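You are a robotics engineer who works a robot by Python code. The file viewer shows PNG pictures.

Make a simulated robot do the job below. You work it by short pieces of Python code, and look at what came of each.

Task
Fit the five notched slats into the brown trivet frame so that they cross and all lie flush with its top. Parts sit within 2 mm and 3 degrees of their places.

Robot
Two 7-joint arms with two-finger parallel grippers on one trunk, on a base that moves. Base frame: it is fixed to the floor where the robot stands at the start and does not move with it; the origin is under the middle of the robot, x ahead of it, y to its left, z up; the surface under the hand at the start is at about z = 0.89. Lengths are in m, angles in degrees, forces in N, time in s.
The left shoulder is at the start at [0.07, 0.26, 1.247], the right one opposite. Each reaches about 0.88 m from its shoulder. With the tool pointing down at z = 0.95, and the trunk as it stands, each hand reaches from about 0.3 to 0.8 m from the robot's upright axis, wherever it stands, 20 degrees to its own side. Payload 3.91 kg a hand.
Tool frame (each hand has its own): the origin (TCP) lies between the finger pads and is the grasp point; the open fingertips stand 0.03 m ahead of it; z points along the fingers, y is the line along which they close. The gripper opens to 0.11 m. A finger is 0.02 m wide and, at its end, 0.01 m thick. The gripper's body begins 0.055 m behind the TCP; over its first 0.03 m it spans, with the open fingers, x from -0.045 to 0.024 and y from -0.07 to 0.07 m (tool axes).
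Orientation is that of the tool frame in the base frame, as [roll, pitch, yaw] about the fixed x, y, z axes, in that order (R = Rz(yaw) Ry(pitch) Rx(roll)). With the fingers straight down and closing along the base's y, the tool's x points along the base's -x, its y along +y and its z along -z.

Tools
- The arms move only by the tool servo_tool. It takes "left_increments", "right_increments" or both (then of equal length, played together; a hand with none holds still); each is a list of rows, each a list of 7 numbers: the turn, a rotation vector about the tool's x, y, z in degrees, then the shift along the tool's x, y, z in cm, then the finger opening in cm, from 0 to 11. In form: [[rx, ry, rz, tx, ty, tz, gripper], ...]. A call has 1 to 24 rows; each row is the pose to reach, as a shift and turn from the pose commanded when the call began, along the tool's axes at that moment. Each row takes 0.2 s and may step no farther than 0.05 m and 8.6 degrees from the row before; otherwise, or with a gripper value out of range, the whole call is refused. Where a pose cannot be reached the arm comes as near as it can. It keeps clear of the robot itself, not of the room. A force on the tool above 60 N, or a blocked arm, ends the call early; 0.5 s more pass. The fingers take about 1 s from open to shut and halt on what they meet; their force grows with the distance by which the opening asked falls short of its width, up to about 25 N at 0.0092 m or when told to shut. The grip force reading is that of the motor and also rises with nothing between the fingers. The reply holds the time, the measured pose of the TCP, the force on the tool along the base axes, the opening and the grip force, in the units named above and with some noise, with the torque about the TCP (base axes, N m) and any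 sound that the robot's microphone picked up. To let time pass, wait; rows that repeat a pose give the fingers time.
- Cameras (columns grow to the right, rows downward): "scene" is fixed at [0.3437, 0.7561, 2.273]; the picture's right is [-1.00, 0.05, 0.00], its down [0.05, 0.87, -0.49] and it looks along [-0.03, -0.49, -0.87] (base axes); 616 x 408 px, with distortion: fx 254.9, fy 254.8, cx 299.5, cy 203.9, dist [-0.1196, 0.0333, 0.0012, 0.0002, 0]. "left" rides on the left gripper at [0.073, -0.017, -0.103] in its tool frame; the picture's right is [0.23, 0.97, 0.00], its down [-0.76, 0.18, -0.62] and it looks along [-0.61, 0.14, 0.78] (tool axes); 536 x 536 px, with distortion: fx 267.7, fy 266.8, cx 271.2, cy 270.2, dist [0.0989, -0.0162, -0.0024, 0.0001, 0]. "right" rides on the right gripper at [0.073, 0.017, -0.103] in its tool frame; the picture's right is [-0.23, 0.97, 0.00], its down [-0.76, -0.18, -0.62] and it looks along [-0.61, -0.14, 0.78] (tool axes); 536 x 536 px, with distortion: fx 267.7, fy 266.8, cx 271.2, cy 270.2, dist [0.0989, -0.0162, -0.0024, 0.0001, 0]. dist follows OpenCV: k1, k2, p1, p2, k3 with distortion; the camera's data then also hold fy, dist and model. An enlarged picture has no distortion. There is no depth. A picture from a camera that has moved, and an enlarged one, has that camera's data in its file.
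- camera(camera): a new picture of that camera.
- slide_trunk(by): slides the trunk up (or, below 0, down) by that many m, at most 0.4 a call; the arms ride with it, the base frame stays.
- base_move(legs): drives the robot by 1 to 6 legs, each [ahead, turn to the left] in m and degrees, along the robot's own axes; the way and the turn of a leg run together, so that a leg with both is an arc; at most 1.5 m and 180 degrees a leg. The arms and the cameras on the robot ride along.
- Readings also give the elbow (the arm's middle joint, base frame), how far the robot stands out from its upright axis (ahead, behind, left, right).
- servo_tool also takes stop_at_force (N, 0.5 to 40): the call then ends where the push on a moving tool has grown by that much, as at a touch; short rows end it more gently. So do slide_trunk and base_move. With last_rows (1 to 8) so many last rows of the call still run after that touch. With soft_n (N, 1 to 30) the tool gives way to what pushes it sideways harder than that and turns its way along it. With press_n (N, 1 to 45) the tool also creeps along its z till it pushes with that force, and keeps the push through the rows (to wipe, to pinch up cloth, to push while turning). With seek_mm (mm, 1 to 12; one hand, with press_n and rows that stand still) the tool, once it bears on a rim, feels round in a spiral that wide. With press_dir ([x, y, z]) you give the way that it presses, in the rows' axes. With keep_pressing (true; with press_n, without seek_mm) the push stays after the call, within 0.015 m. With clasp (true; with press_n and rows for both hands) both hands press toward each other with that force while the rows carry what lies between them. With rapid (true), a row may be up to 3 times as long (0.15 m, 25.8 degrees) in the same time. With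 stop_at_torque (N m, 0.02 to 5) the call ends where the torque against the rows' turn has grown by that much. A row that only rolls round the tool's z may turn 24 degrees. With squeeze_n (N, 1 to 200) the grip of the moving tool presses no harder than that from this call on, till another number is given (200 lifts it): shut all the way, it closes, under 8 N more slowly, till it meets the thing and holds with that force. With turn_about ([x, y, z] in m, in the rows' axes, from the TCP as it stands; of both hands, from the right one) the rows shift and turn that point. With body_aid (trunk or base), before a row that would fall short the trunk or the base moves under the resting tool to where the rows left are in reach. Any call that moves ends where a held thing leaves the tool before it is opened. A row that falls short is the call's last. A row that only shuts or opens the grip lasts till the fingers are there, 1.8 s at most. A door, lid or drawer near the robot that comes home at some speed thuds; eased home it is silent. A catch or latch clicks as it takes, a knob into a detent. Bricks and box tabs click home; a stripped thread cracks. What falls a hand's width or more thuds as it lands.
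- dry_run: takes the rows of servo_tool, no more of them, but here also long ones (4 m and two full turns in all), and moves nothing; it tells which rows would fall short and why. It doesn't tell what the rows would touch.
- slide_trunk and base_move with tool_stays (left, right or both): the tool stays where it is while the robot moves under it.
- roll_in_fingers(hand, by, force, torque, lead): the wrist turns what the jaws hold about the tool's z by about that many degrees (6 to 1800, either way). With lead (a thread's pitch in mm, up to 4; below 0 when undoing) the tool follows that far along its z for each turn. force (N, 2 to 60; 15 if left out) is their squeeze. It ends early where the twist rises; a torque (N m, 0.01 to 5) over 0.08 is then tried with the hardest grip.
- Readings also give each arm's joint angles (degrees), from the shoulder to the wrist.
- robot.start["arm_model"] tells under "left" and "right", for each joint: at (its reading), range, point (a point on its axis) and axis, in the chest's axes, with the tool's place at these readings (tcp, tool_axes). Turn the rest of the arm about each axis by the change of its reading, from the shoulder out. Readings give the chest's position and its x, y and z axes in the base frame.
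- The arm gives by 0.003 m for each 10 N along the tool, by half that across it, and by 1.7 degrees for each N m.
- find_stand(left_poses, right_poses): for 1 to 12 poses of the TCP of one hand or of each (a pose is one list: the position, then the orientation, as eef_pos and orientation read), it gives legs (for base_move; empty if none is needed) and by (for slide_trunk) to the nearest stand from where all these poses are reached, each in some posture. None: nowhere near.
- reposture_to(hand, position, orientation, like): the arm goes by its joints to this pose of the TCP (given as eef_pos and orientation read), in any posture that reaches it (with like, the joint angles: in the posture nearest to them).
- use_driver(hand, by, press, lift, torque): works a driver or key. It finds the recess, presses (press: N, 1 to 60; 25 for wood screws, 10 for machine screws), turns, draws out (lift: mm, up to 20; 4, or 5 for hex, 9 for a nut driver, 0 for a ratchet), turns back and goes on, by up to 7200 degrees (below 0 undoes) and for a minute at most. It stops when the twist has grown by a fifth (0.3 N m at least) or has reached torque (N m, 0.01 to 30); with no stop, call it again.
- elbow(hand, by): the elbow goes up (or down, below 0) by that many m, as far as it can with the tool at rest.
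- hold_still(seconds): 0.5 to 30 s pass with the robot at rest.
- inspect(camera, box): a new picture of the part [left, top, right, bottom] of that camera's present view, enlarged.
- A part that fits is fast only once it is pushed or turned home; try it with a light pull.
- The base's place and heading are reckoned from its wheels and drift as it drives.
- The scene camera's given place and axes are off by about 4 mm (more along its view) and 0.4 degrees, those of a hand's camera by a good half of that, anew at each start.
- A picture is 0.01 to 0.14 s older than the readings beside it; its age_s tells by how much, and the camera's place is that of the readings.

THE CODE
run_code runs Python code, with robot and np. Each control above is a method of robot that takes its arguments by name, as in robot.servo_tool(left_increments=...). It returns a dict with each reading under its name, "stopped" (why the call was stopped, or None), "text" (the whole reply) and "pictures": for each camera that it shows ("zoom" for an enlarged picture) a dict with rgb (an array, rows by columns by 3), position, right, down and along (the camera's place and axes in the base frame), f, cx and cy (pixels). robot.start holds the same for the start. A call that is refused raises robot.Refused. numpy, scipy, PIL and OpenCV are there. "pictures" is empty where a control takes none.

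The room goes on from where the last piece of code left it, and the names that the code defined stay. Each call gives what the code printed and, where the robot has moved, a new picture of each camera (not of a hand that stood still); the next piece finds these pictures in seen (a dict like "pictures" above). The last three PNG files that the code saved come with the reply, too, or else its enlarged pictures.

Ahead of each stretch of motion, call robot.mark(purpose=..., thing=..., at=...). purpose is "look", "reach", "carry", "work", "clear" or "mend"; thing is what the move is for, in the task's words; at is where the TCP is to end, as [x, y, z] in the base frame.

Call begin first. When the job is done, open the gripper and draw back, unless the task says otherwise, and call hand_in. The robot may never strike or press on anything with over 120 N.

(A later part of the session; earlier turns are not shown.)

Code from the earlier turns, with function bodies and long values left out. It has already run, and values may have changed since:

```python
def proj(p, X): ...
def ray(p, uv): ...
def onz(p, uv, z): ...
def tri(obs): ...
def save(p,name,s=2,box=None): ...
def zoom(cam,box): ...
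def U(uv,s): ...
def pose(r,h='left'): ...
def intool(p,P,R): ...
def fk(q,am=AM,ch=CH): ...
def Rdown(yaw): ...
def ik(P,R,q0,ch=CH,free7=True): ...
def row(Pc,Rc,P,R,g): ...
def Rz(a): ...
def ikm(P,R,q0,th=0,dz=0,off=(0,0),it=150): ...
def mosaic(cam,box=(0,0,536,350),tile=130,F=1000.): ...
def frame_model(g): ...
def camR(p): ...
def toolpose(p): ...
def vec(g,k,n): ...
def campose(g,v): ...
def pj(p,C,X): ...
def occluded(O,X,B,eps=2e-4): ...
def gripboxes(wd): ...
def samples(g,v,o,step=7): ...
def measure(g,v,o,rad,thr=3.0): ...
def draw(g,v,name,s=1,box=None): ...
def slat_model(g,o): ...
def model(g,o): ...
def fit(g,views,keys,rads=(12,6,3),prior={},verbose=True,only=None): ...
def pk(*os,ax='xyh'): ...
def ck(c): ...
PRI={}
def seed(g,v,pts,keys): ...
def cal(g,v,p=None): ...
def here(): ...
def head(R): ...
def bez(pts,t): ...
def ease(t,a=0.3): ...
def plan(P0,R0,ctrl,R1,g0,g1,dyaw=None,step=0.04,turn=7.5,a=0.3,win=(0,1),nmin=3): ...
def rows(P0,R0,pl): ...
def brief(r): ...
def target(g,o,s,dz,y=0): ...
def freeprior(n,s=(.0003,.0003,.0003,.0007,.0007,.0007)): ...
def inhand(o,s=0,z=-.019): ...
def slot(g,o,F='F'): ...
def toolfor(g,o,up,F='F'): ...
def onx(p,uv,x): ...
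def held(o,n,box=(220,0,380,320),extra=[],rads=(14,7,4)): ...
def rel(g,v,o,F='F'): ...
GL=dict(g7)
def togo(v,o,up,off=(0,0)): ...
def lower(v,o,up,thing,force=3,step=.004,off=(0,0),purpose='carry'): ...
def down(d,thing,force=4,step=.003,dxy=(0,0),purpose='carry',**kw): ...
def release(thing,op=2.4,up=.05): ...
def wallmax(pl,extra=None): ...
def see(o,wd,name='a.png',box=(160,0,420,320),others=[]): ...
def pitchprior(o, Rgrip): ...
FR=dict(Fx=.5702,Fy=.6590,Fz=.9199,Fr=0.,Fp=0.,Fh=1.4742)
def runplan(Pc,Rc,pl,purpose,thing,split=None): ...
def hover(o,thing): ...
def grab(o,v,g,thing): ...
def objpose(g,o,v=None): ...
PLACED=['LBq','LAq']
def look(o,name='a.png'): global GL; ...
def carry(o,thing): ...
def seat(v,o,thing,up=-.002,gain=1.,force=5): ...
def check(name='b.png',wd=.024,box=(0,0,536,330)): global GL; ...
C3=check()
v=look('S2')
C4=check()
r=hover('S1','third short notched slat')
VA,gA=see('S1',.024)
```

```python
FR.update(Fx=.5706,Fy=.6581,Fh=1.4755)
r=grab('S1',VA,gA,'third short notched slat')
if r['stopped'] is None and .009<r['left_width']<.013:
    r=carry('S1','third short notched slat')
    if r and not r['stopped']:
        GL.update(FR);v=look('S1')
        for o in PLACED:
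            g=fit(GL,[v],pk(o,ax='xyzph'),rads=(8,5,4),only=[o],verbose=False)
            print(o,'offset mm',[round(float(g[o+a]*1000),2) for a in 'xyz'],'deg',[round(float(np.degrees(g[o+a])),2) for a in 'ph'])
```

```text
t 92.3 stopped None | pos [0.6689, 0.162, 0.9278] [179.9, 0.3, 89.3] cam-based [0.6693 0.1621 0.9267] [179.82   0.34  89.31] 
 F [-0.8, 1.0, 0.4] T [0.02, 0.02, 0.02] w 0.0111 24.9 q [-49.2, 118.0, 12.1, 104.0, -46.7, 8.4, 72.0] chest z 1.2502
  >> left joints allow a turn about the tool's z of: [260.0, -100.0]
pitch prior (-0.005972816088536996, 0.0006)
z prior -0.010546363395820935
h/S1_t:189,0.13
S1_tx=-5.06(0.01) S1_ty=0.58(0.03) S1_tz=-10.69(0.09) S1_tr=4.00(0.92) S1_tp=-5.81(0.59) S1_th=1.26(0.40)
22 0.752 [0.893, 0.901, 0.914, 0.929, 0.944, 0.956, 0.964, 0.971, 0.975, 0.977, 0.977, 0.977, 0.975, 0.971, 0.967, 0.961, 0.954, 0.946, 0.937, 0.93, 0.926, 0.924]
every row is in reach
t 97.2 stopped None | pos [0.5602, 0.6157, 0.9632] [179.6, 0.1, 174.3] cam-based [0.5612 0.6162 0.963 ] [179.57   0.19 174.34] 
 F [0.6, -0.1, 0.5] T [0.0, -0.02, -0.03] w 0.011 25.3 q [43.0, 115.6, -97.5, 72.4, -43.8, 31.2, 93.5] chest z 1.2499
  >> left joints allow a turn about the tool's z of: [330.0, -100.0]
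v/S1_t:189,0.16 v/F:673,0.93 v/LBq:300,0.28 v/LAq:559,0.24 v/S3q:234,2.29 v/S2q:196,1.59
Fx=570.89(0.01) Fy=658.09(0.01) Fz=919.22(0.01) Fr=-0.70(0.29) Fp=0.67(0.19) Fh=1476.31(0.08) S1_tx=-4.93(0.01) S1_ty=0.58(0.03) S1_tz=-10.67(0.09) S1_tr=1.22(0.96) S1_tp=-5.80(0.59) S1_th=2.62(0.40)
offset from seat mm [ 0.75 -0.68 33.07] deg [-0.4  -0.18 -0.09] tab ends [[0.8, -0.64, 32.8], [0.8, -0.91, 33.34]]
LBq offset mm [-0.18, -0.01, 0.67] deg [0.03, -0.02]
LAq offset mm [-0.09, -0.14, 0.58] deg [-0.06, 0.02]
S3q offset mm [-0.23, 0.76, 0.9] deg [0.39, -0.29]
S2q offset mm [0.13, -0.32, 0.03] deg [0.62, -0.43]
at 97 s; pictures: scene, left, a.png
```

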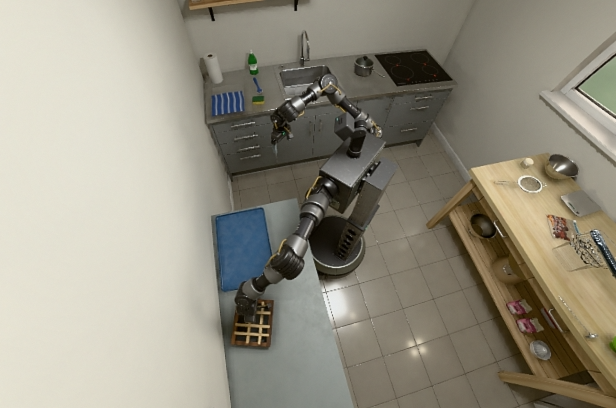

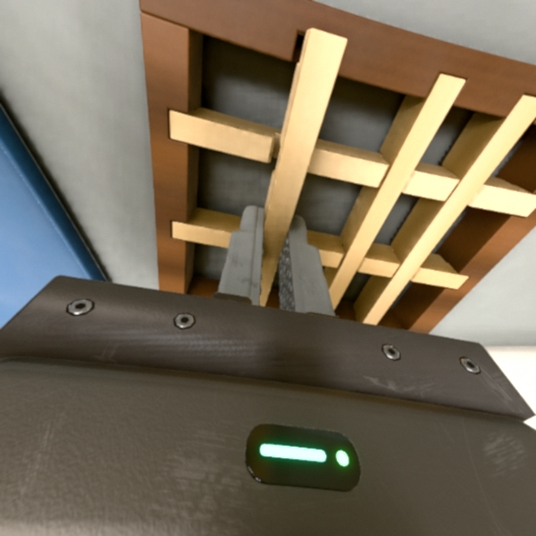

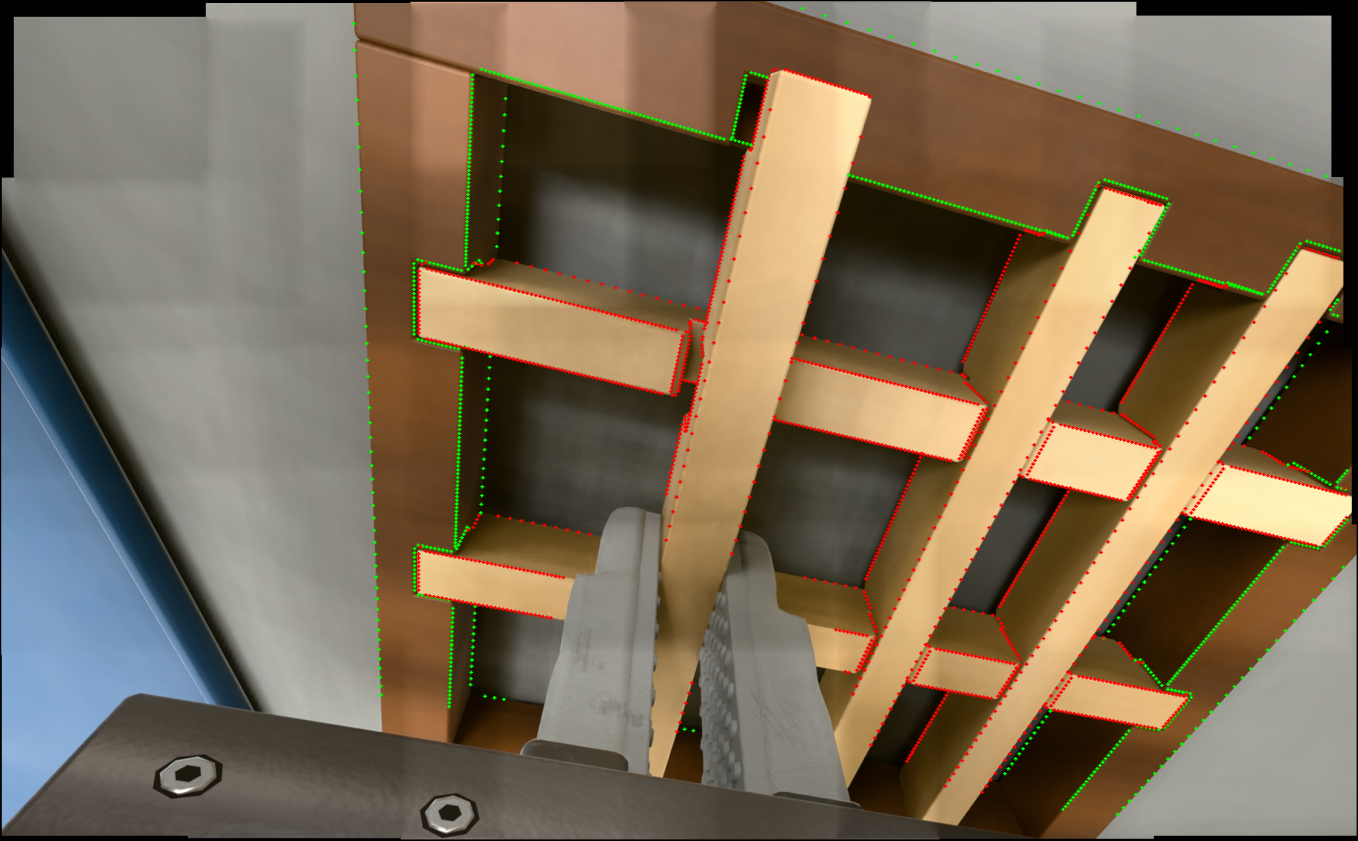

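```python
V5=v
r=seat(v,'S1','third short notched slat',gain=.85)
v=look('S1')
```

```text
17 every row is in reach
t 100.8 stopped None | pos [0.5606, 0.6153, 0.9318] [179.7, 0.1, 174.4] cam-based [0.562  0.6165 0.932 ] [179.62   0.28 174.2 ] 
 F [-0.2, -0.5, 3.3] T [-0.05, -0.07, -0.02] w 0.011 25.6 q [46.7, 112.5, -103.5, 70.8, -40.4, 30.0, 94.8] chest z 1.2483
  >> left joints allow a turn about the tool's z of: [330.0, -100.0]
v/S1_t:163,0.22 v/F:595,0.98 v/LBq:353,0.45 v/LAq:590,0.40 v/S3q:181,3.29 v/S2q:208,1.22
Fx=570.95(0.01) Fy=659.16(0.01) Fz=920.38(0.01) Fr=-0.99(0.25) Fp=0.92(0.15) Fh=1473.69(0.08) S1_tx=-4.93(0.01) S1_ty=0.60(0.03) S1_tz=-10.66(0.10) S1_tr=1.74(0.97) S1_tp=-5.81(0.59) S1_th=2.13(0.49)
offset from seat mm [-0.24  0.03  0.92] deg [-0.34 -0.11 -0.12] tab ends [[-0.21, 0.12, 0.76], [-0.21, -0.23, 1.08]]
at 101 s; pictures: scene, left, a.png
```

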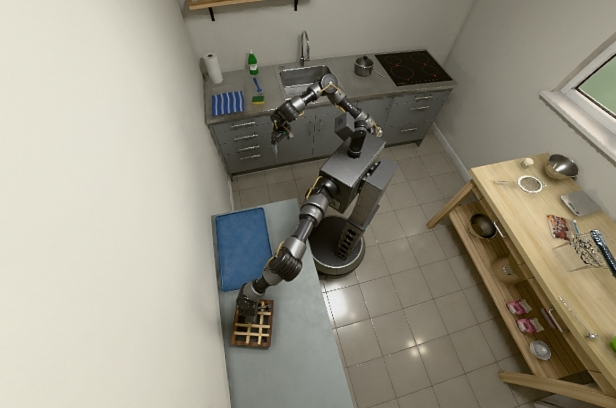

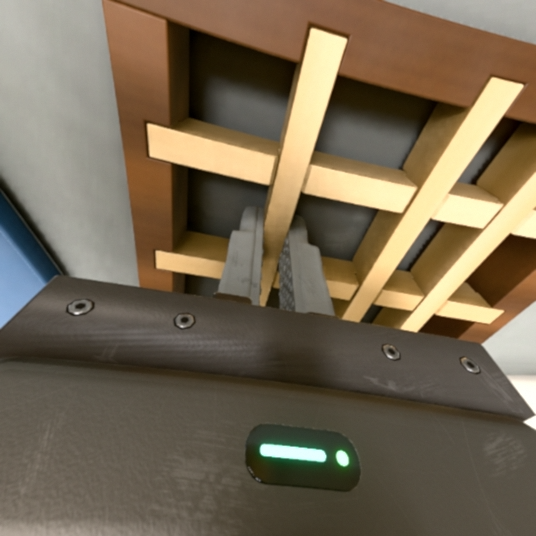

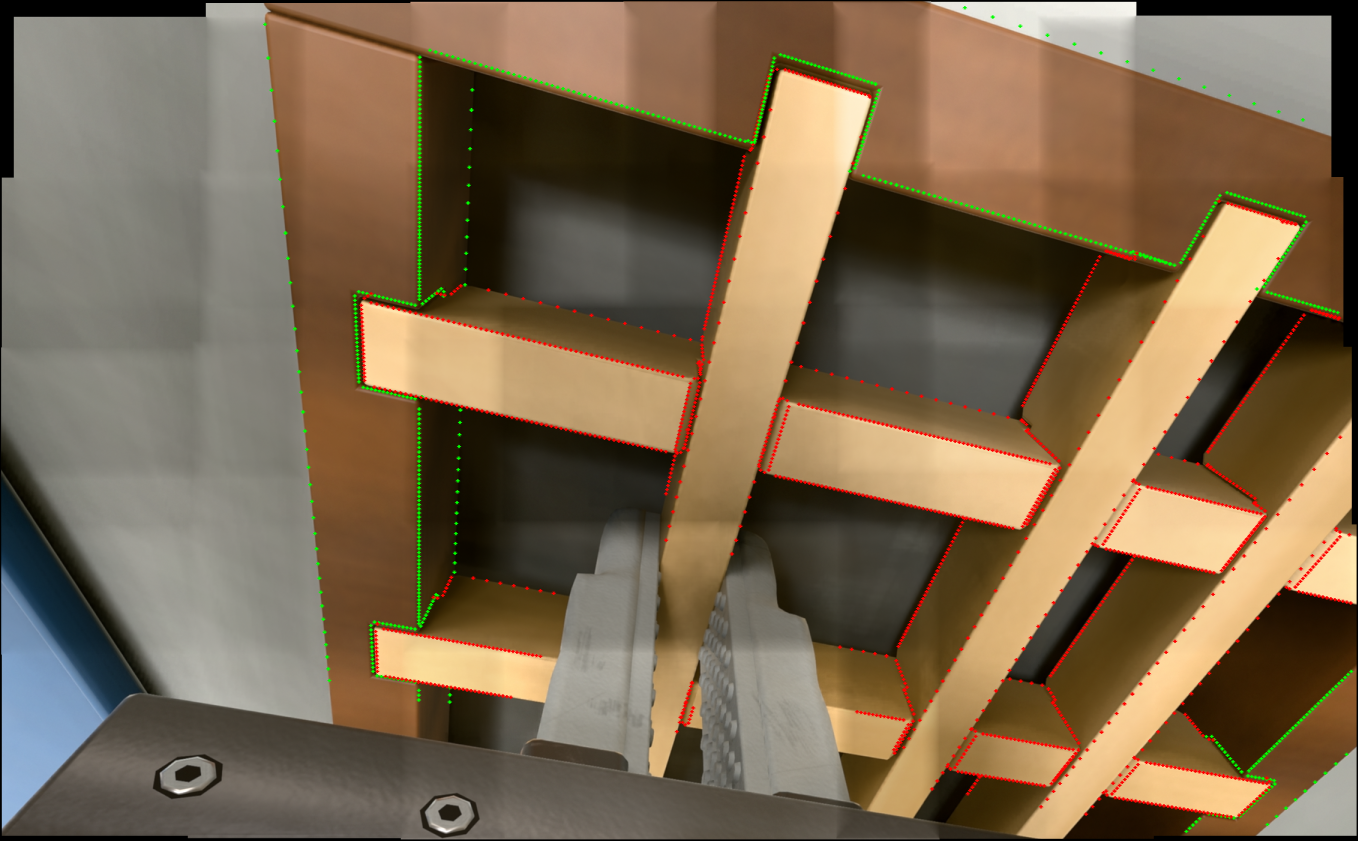

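```python
Pc,Rc=here();Pt=np.array([.525,.625,1.075])
pl=plan(Pc,Rc,[Pc+[0,0,.06],Pc+[0,0,.10],Pt],Rc,2.4,2.4,step=.03)
pl=[(P,R,2.4 if P[2]-Pc[2]<.045 else min(11,2.4+(P[2]-Pc[2]-.045)*130)) for P,R,g in pl]
robot.mark(purpose='clear',thing='third short notched slat and the finished trivet',at=Pt.tolist())
r=robot.servo_tool(left_increments=[[0,0,0,0,0,0,2.4]]+rows(Pc,Rc,pl));brief(r)
PLACED.append('S1q');GL['S1qz']=.0004
C5=check(name='x.png',wd=.11)
save(C5['pic'],'a.png',1.0,box=(500,0,1900,1300))
SE=zoom('scene',[205,200,300,355]);save(SE,'b.png',2.2)
# joint fit over the side-by-side views that show the slats at rest
g=dict(GL);Vs=[]
for i,vv in enumerate([C3,C4,V5]):
    w=dict(vv,name='j%d'%i,free='j%d'%i);freeprior('j%d'%i,(.003,)*3+(.005,)*3);Vs.append(w)
    g=fit(g,[w],ck('vj%d'%i),rads=(18,10,5),prior=PRI,only=['F']+PLACED,verbose=False)
g=fit(g,Vs+[C5],sum([ck('vj%d'%i) for i in range(3)],[])+pk('F',ax='xyzrph')+pk(*PLACED,ax='xyzrph'),rads=(6,5,4),prior=PRI,only=['F']+PLACED,verbose=False)
for o in PLACED: print('joint',o,'mm',[round(float(g[o+a]*1000),2) for a in 'xyz'],'deg',[round(float(np.degrees(g[o+a])),2) for a in 'rph'])
print('frame',g['Fx'],g['Fy'],g['Fz'],np.degrees(g['Fh']))
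```

```text
t 103.3 stopped None | pos [0.524, 0.6224, 1.0725] [179.4, 0.3, 174.4] cam-based [0.5237 0.623  1.073 ] [179.29   0.3  174.29] 
 F [-0.8, 0.4, -0.8] T [0.06, -0.02, 0.0] w 0.1099 0.1 q [36.3, 128.7, -87.6, 79.0, -50.9, 36.9, 89.3] chest z 1.249
  >> left joints allow a turn about the tool's z of: [330.0, -100.0]
c/F:872,1.14 c/LBq:290,0.45 c/LAq:361,0.67 c/S3q:202,0.65 c/S2q:204,0.95 c/S1q:234,0.23
Fx=570.36(0.02) Fy=659.30(0.01) Fz=919.35(0.04) Fr=-6.11(0.37) Fp=0.75(0.40) Fh=1473.48(0.15)
LBq offset mm [-0.41, 0.51, 1.61] deg [-0.06, 0.1]
LAq offset mm [-0.39, 0.33, 1.89] deg [-0.03, 0.07]
S3q offset mm [0.05, 0.26, 0.59] deg [0.07, -0.09]
S2q offset mm [0.29, -0.21, 0.34] deg [0.15, -0.19]
S1q offset mm [149.16, -2.38, -26.0] deg [7.93, -0.7]
joint LBq mm [-0.02, 0.04, 0.59] deg [-0.24, 0.07, 0.15]
joint LAq mm [-0.08, 0.02, 0.72] deg [-0.17, -0.01, 0.11]
joint S3q mm [0.03, 0.08, 0.06] deg [0.25, 0.13, 0.02]
joint S2q mm [0.28, -0.32, 0.26] deg [0.12, 0.06, -0.06]
joint S1q mm [-0.17, -0.32, -0.05] deg [-1.96, 0.31, -0.02]
frame 0.5702067723373029 0.6590156138020571 0.9198995621810107 84.42171529866562
at 103 s; pictures: scene, left, x.png, a.png, b.png
```

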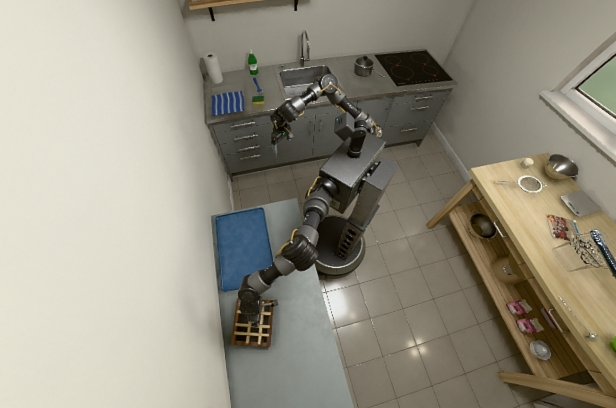

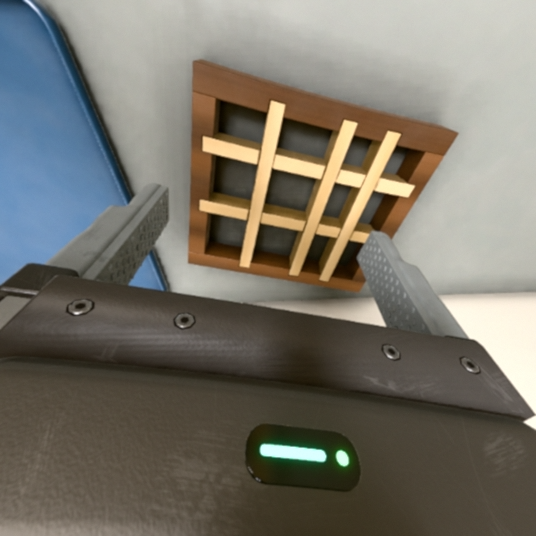

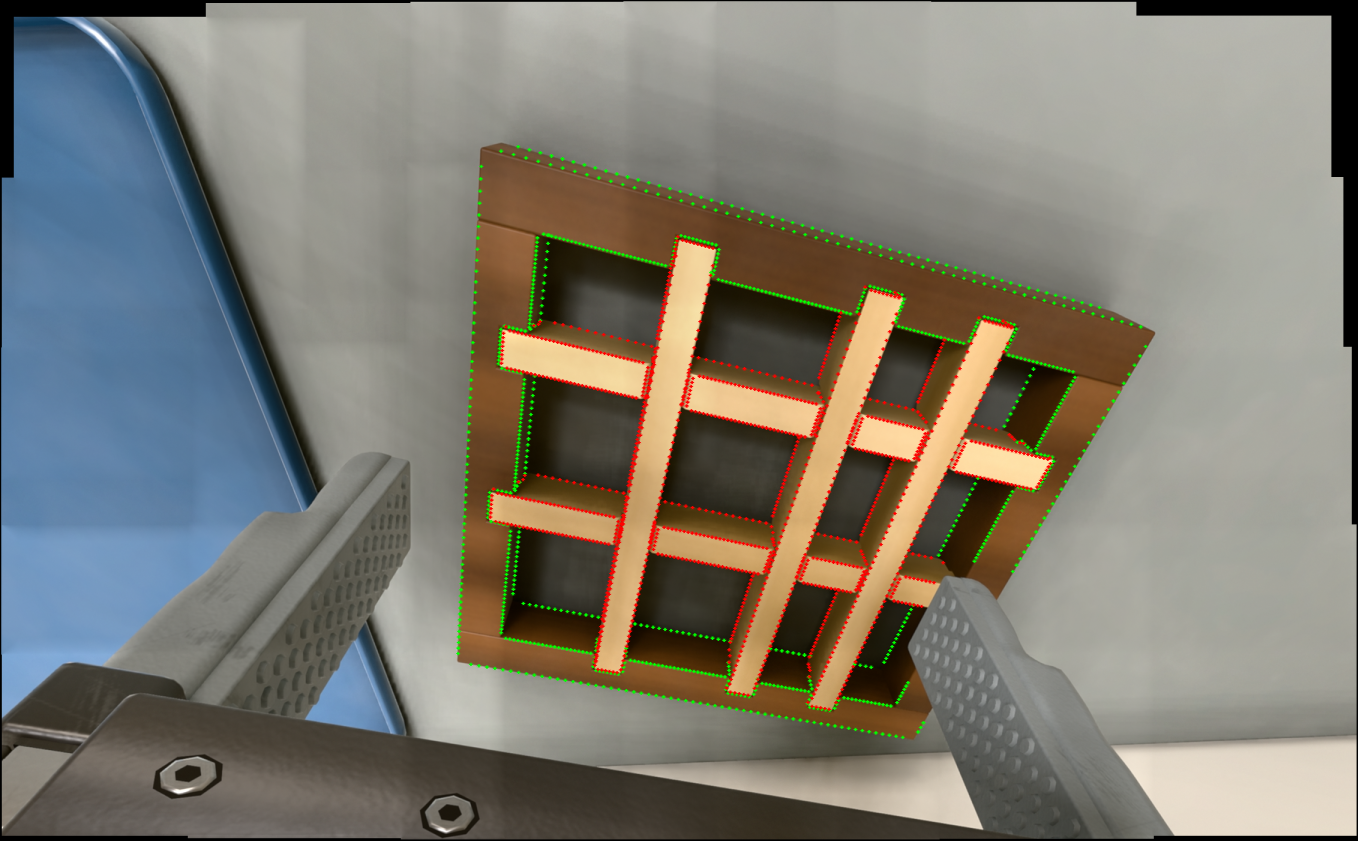

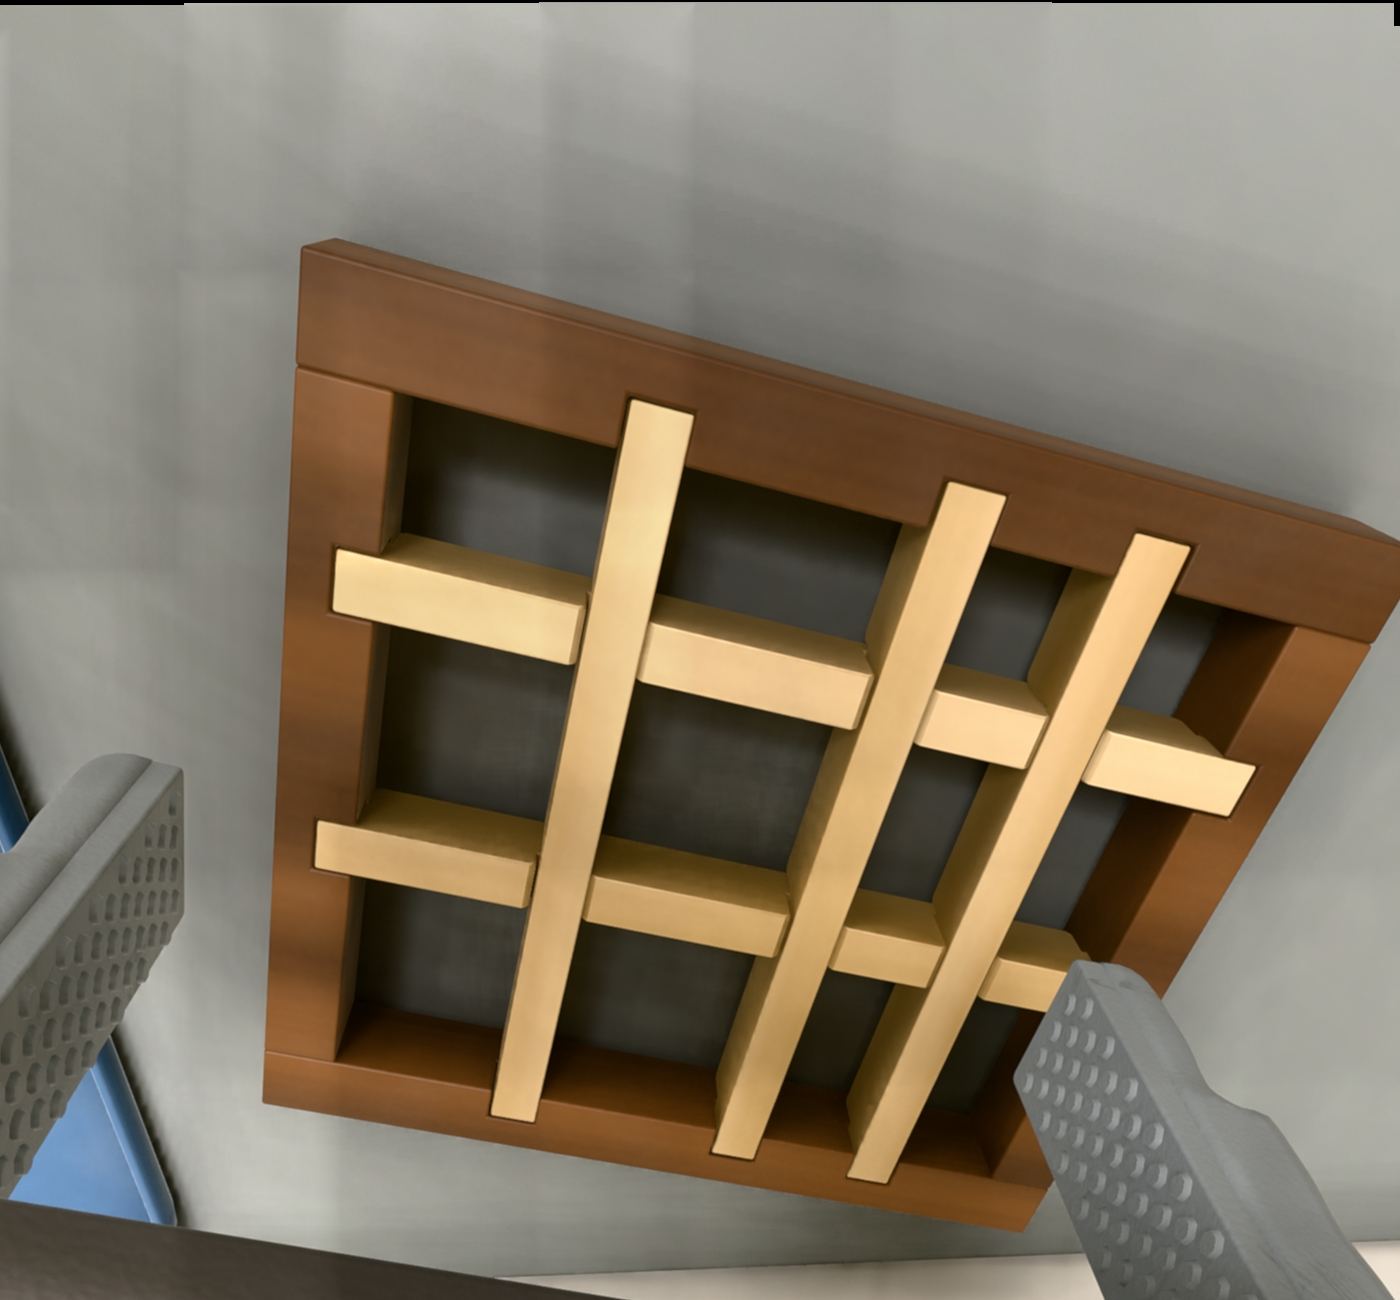

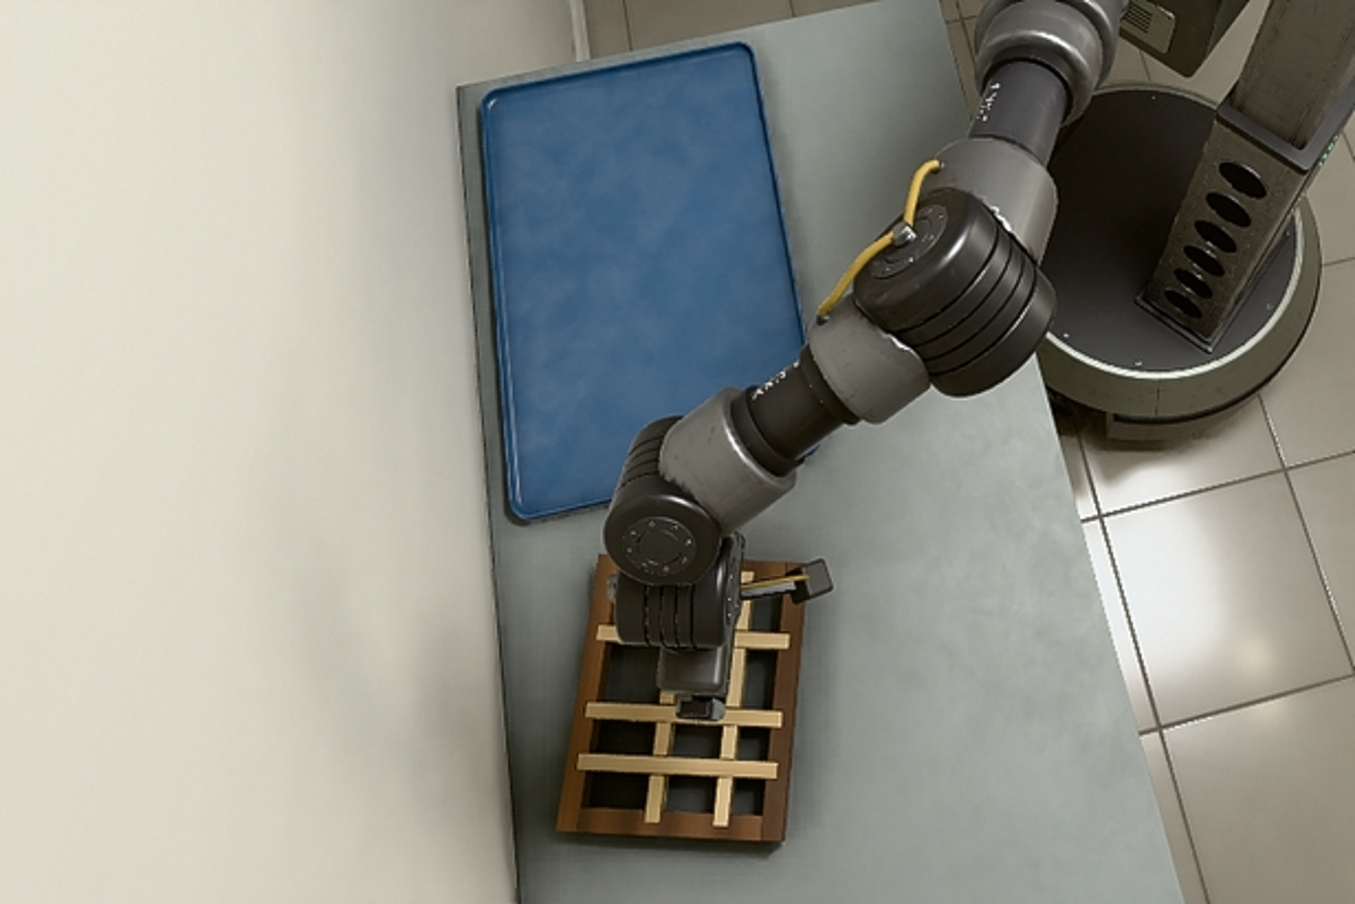

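```python
save(zoom('left',[232,195,342,295]),'a.png',2);save(zoom('left',[190,90,300,220]),'b.png',2);save(zoom('scene',[224,305,280,352]),'c.png',2)
```

```text
at 103 s; pictures: a.png, b.png, c.png
```

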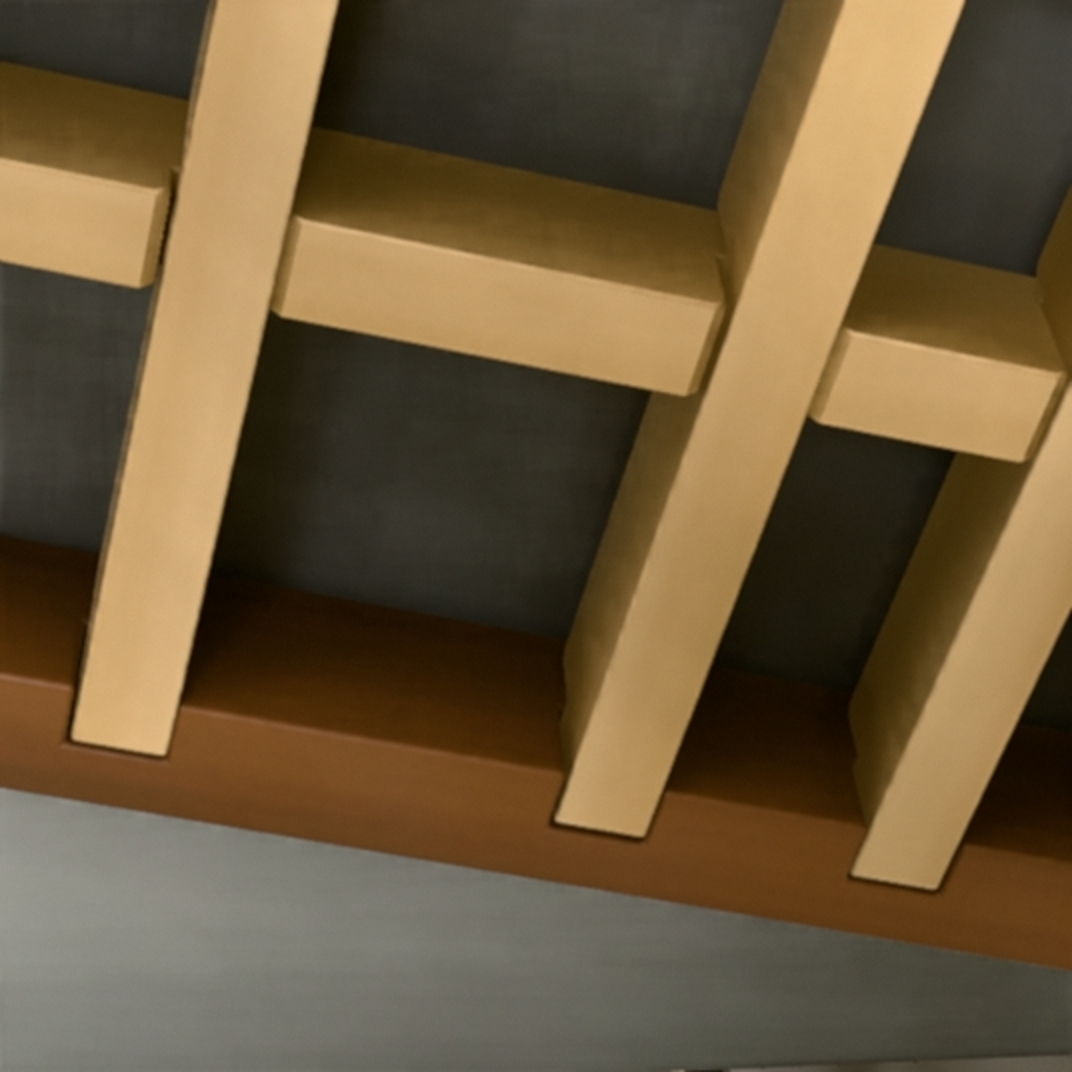

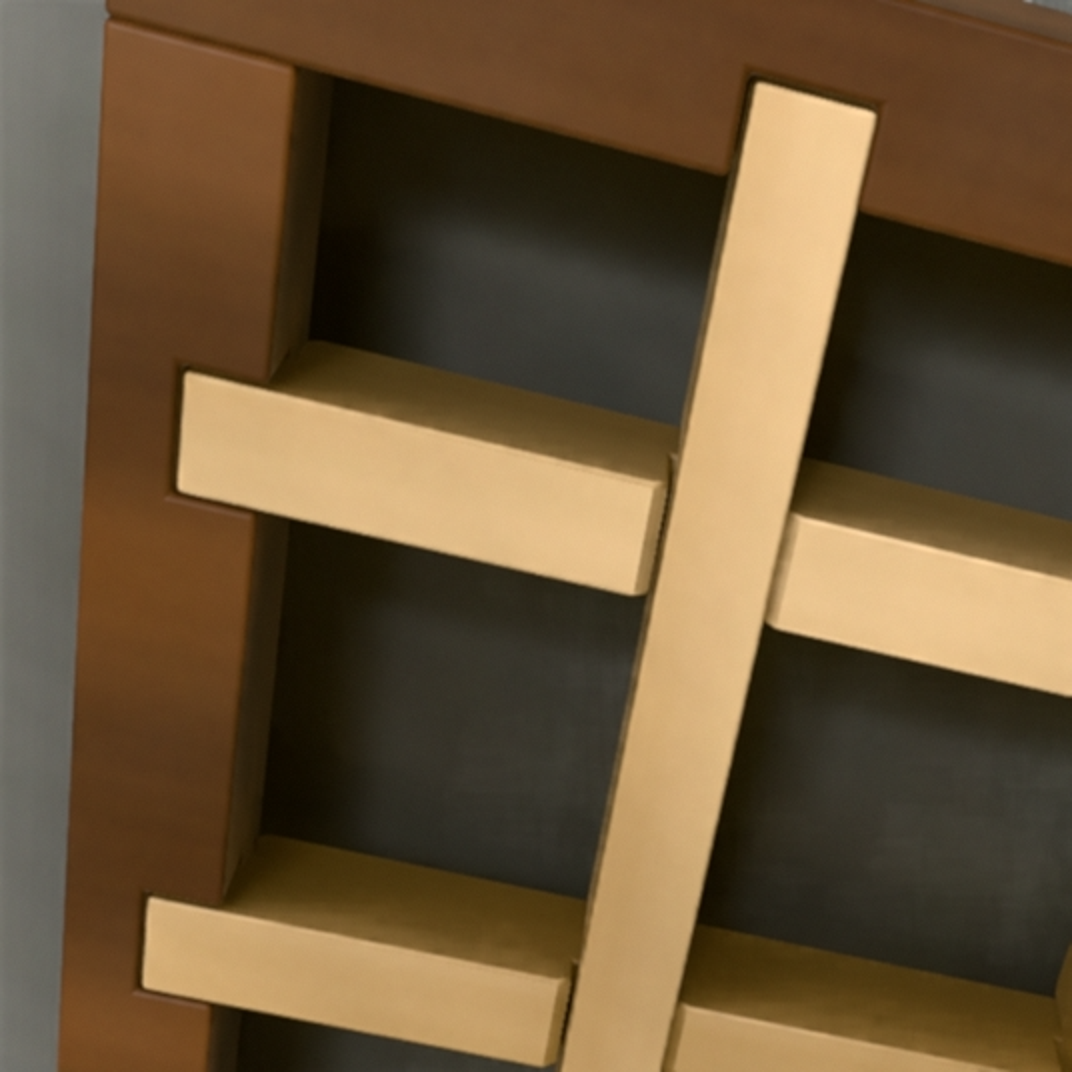

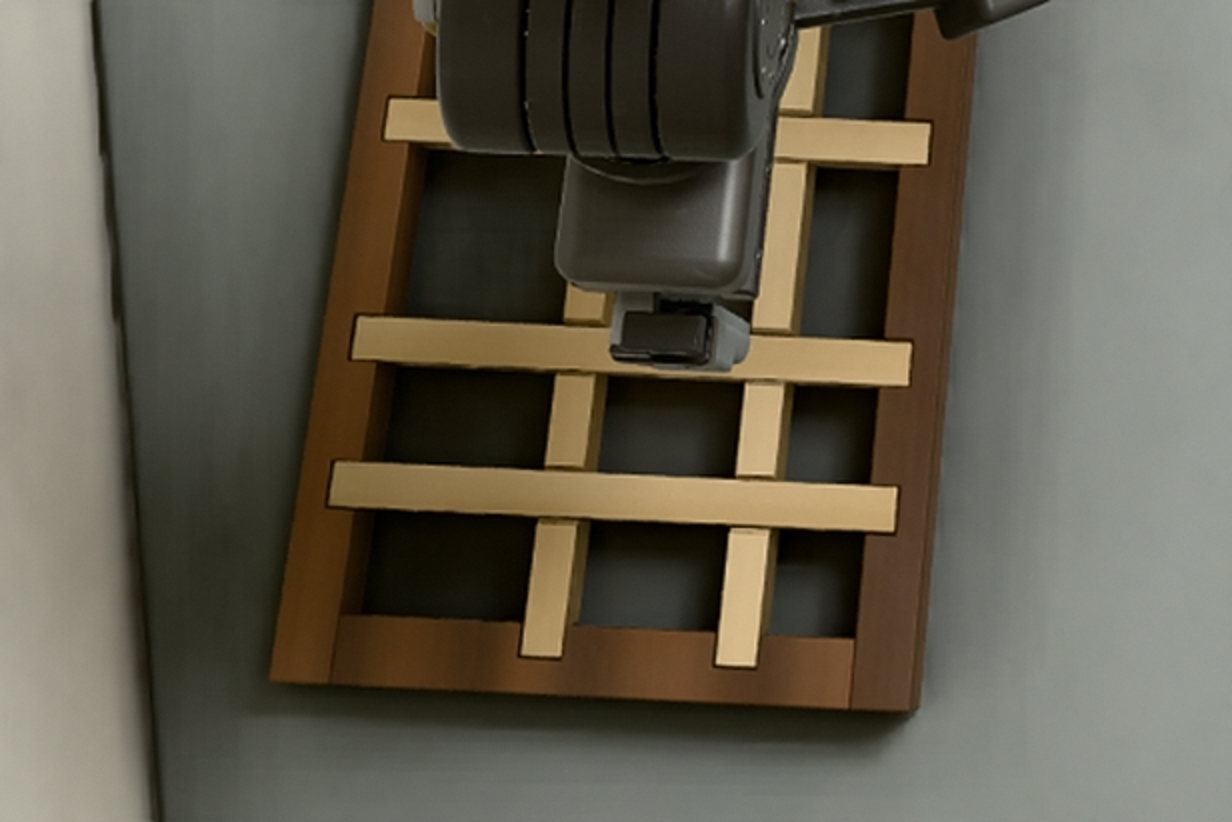

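Request:
hand_in()

```text
Handed in.
```

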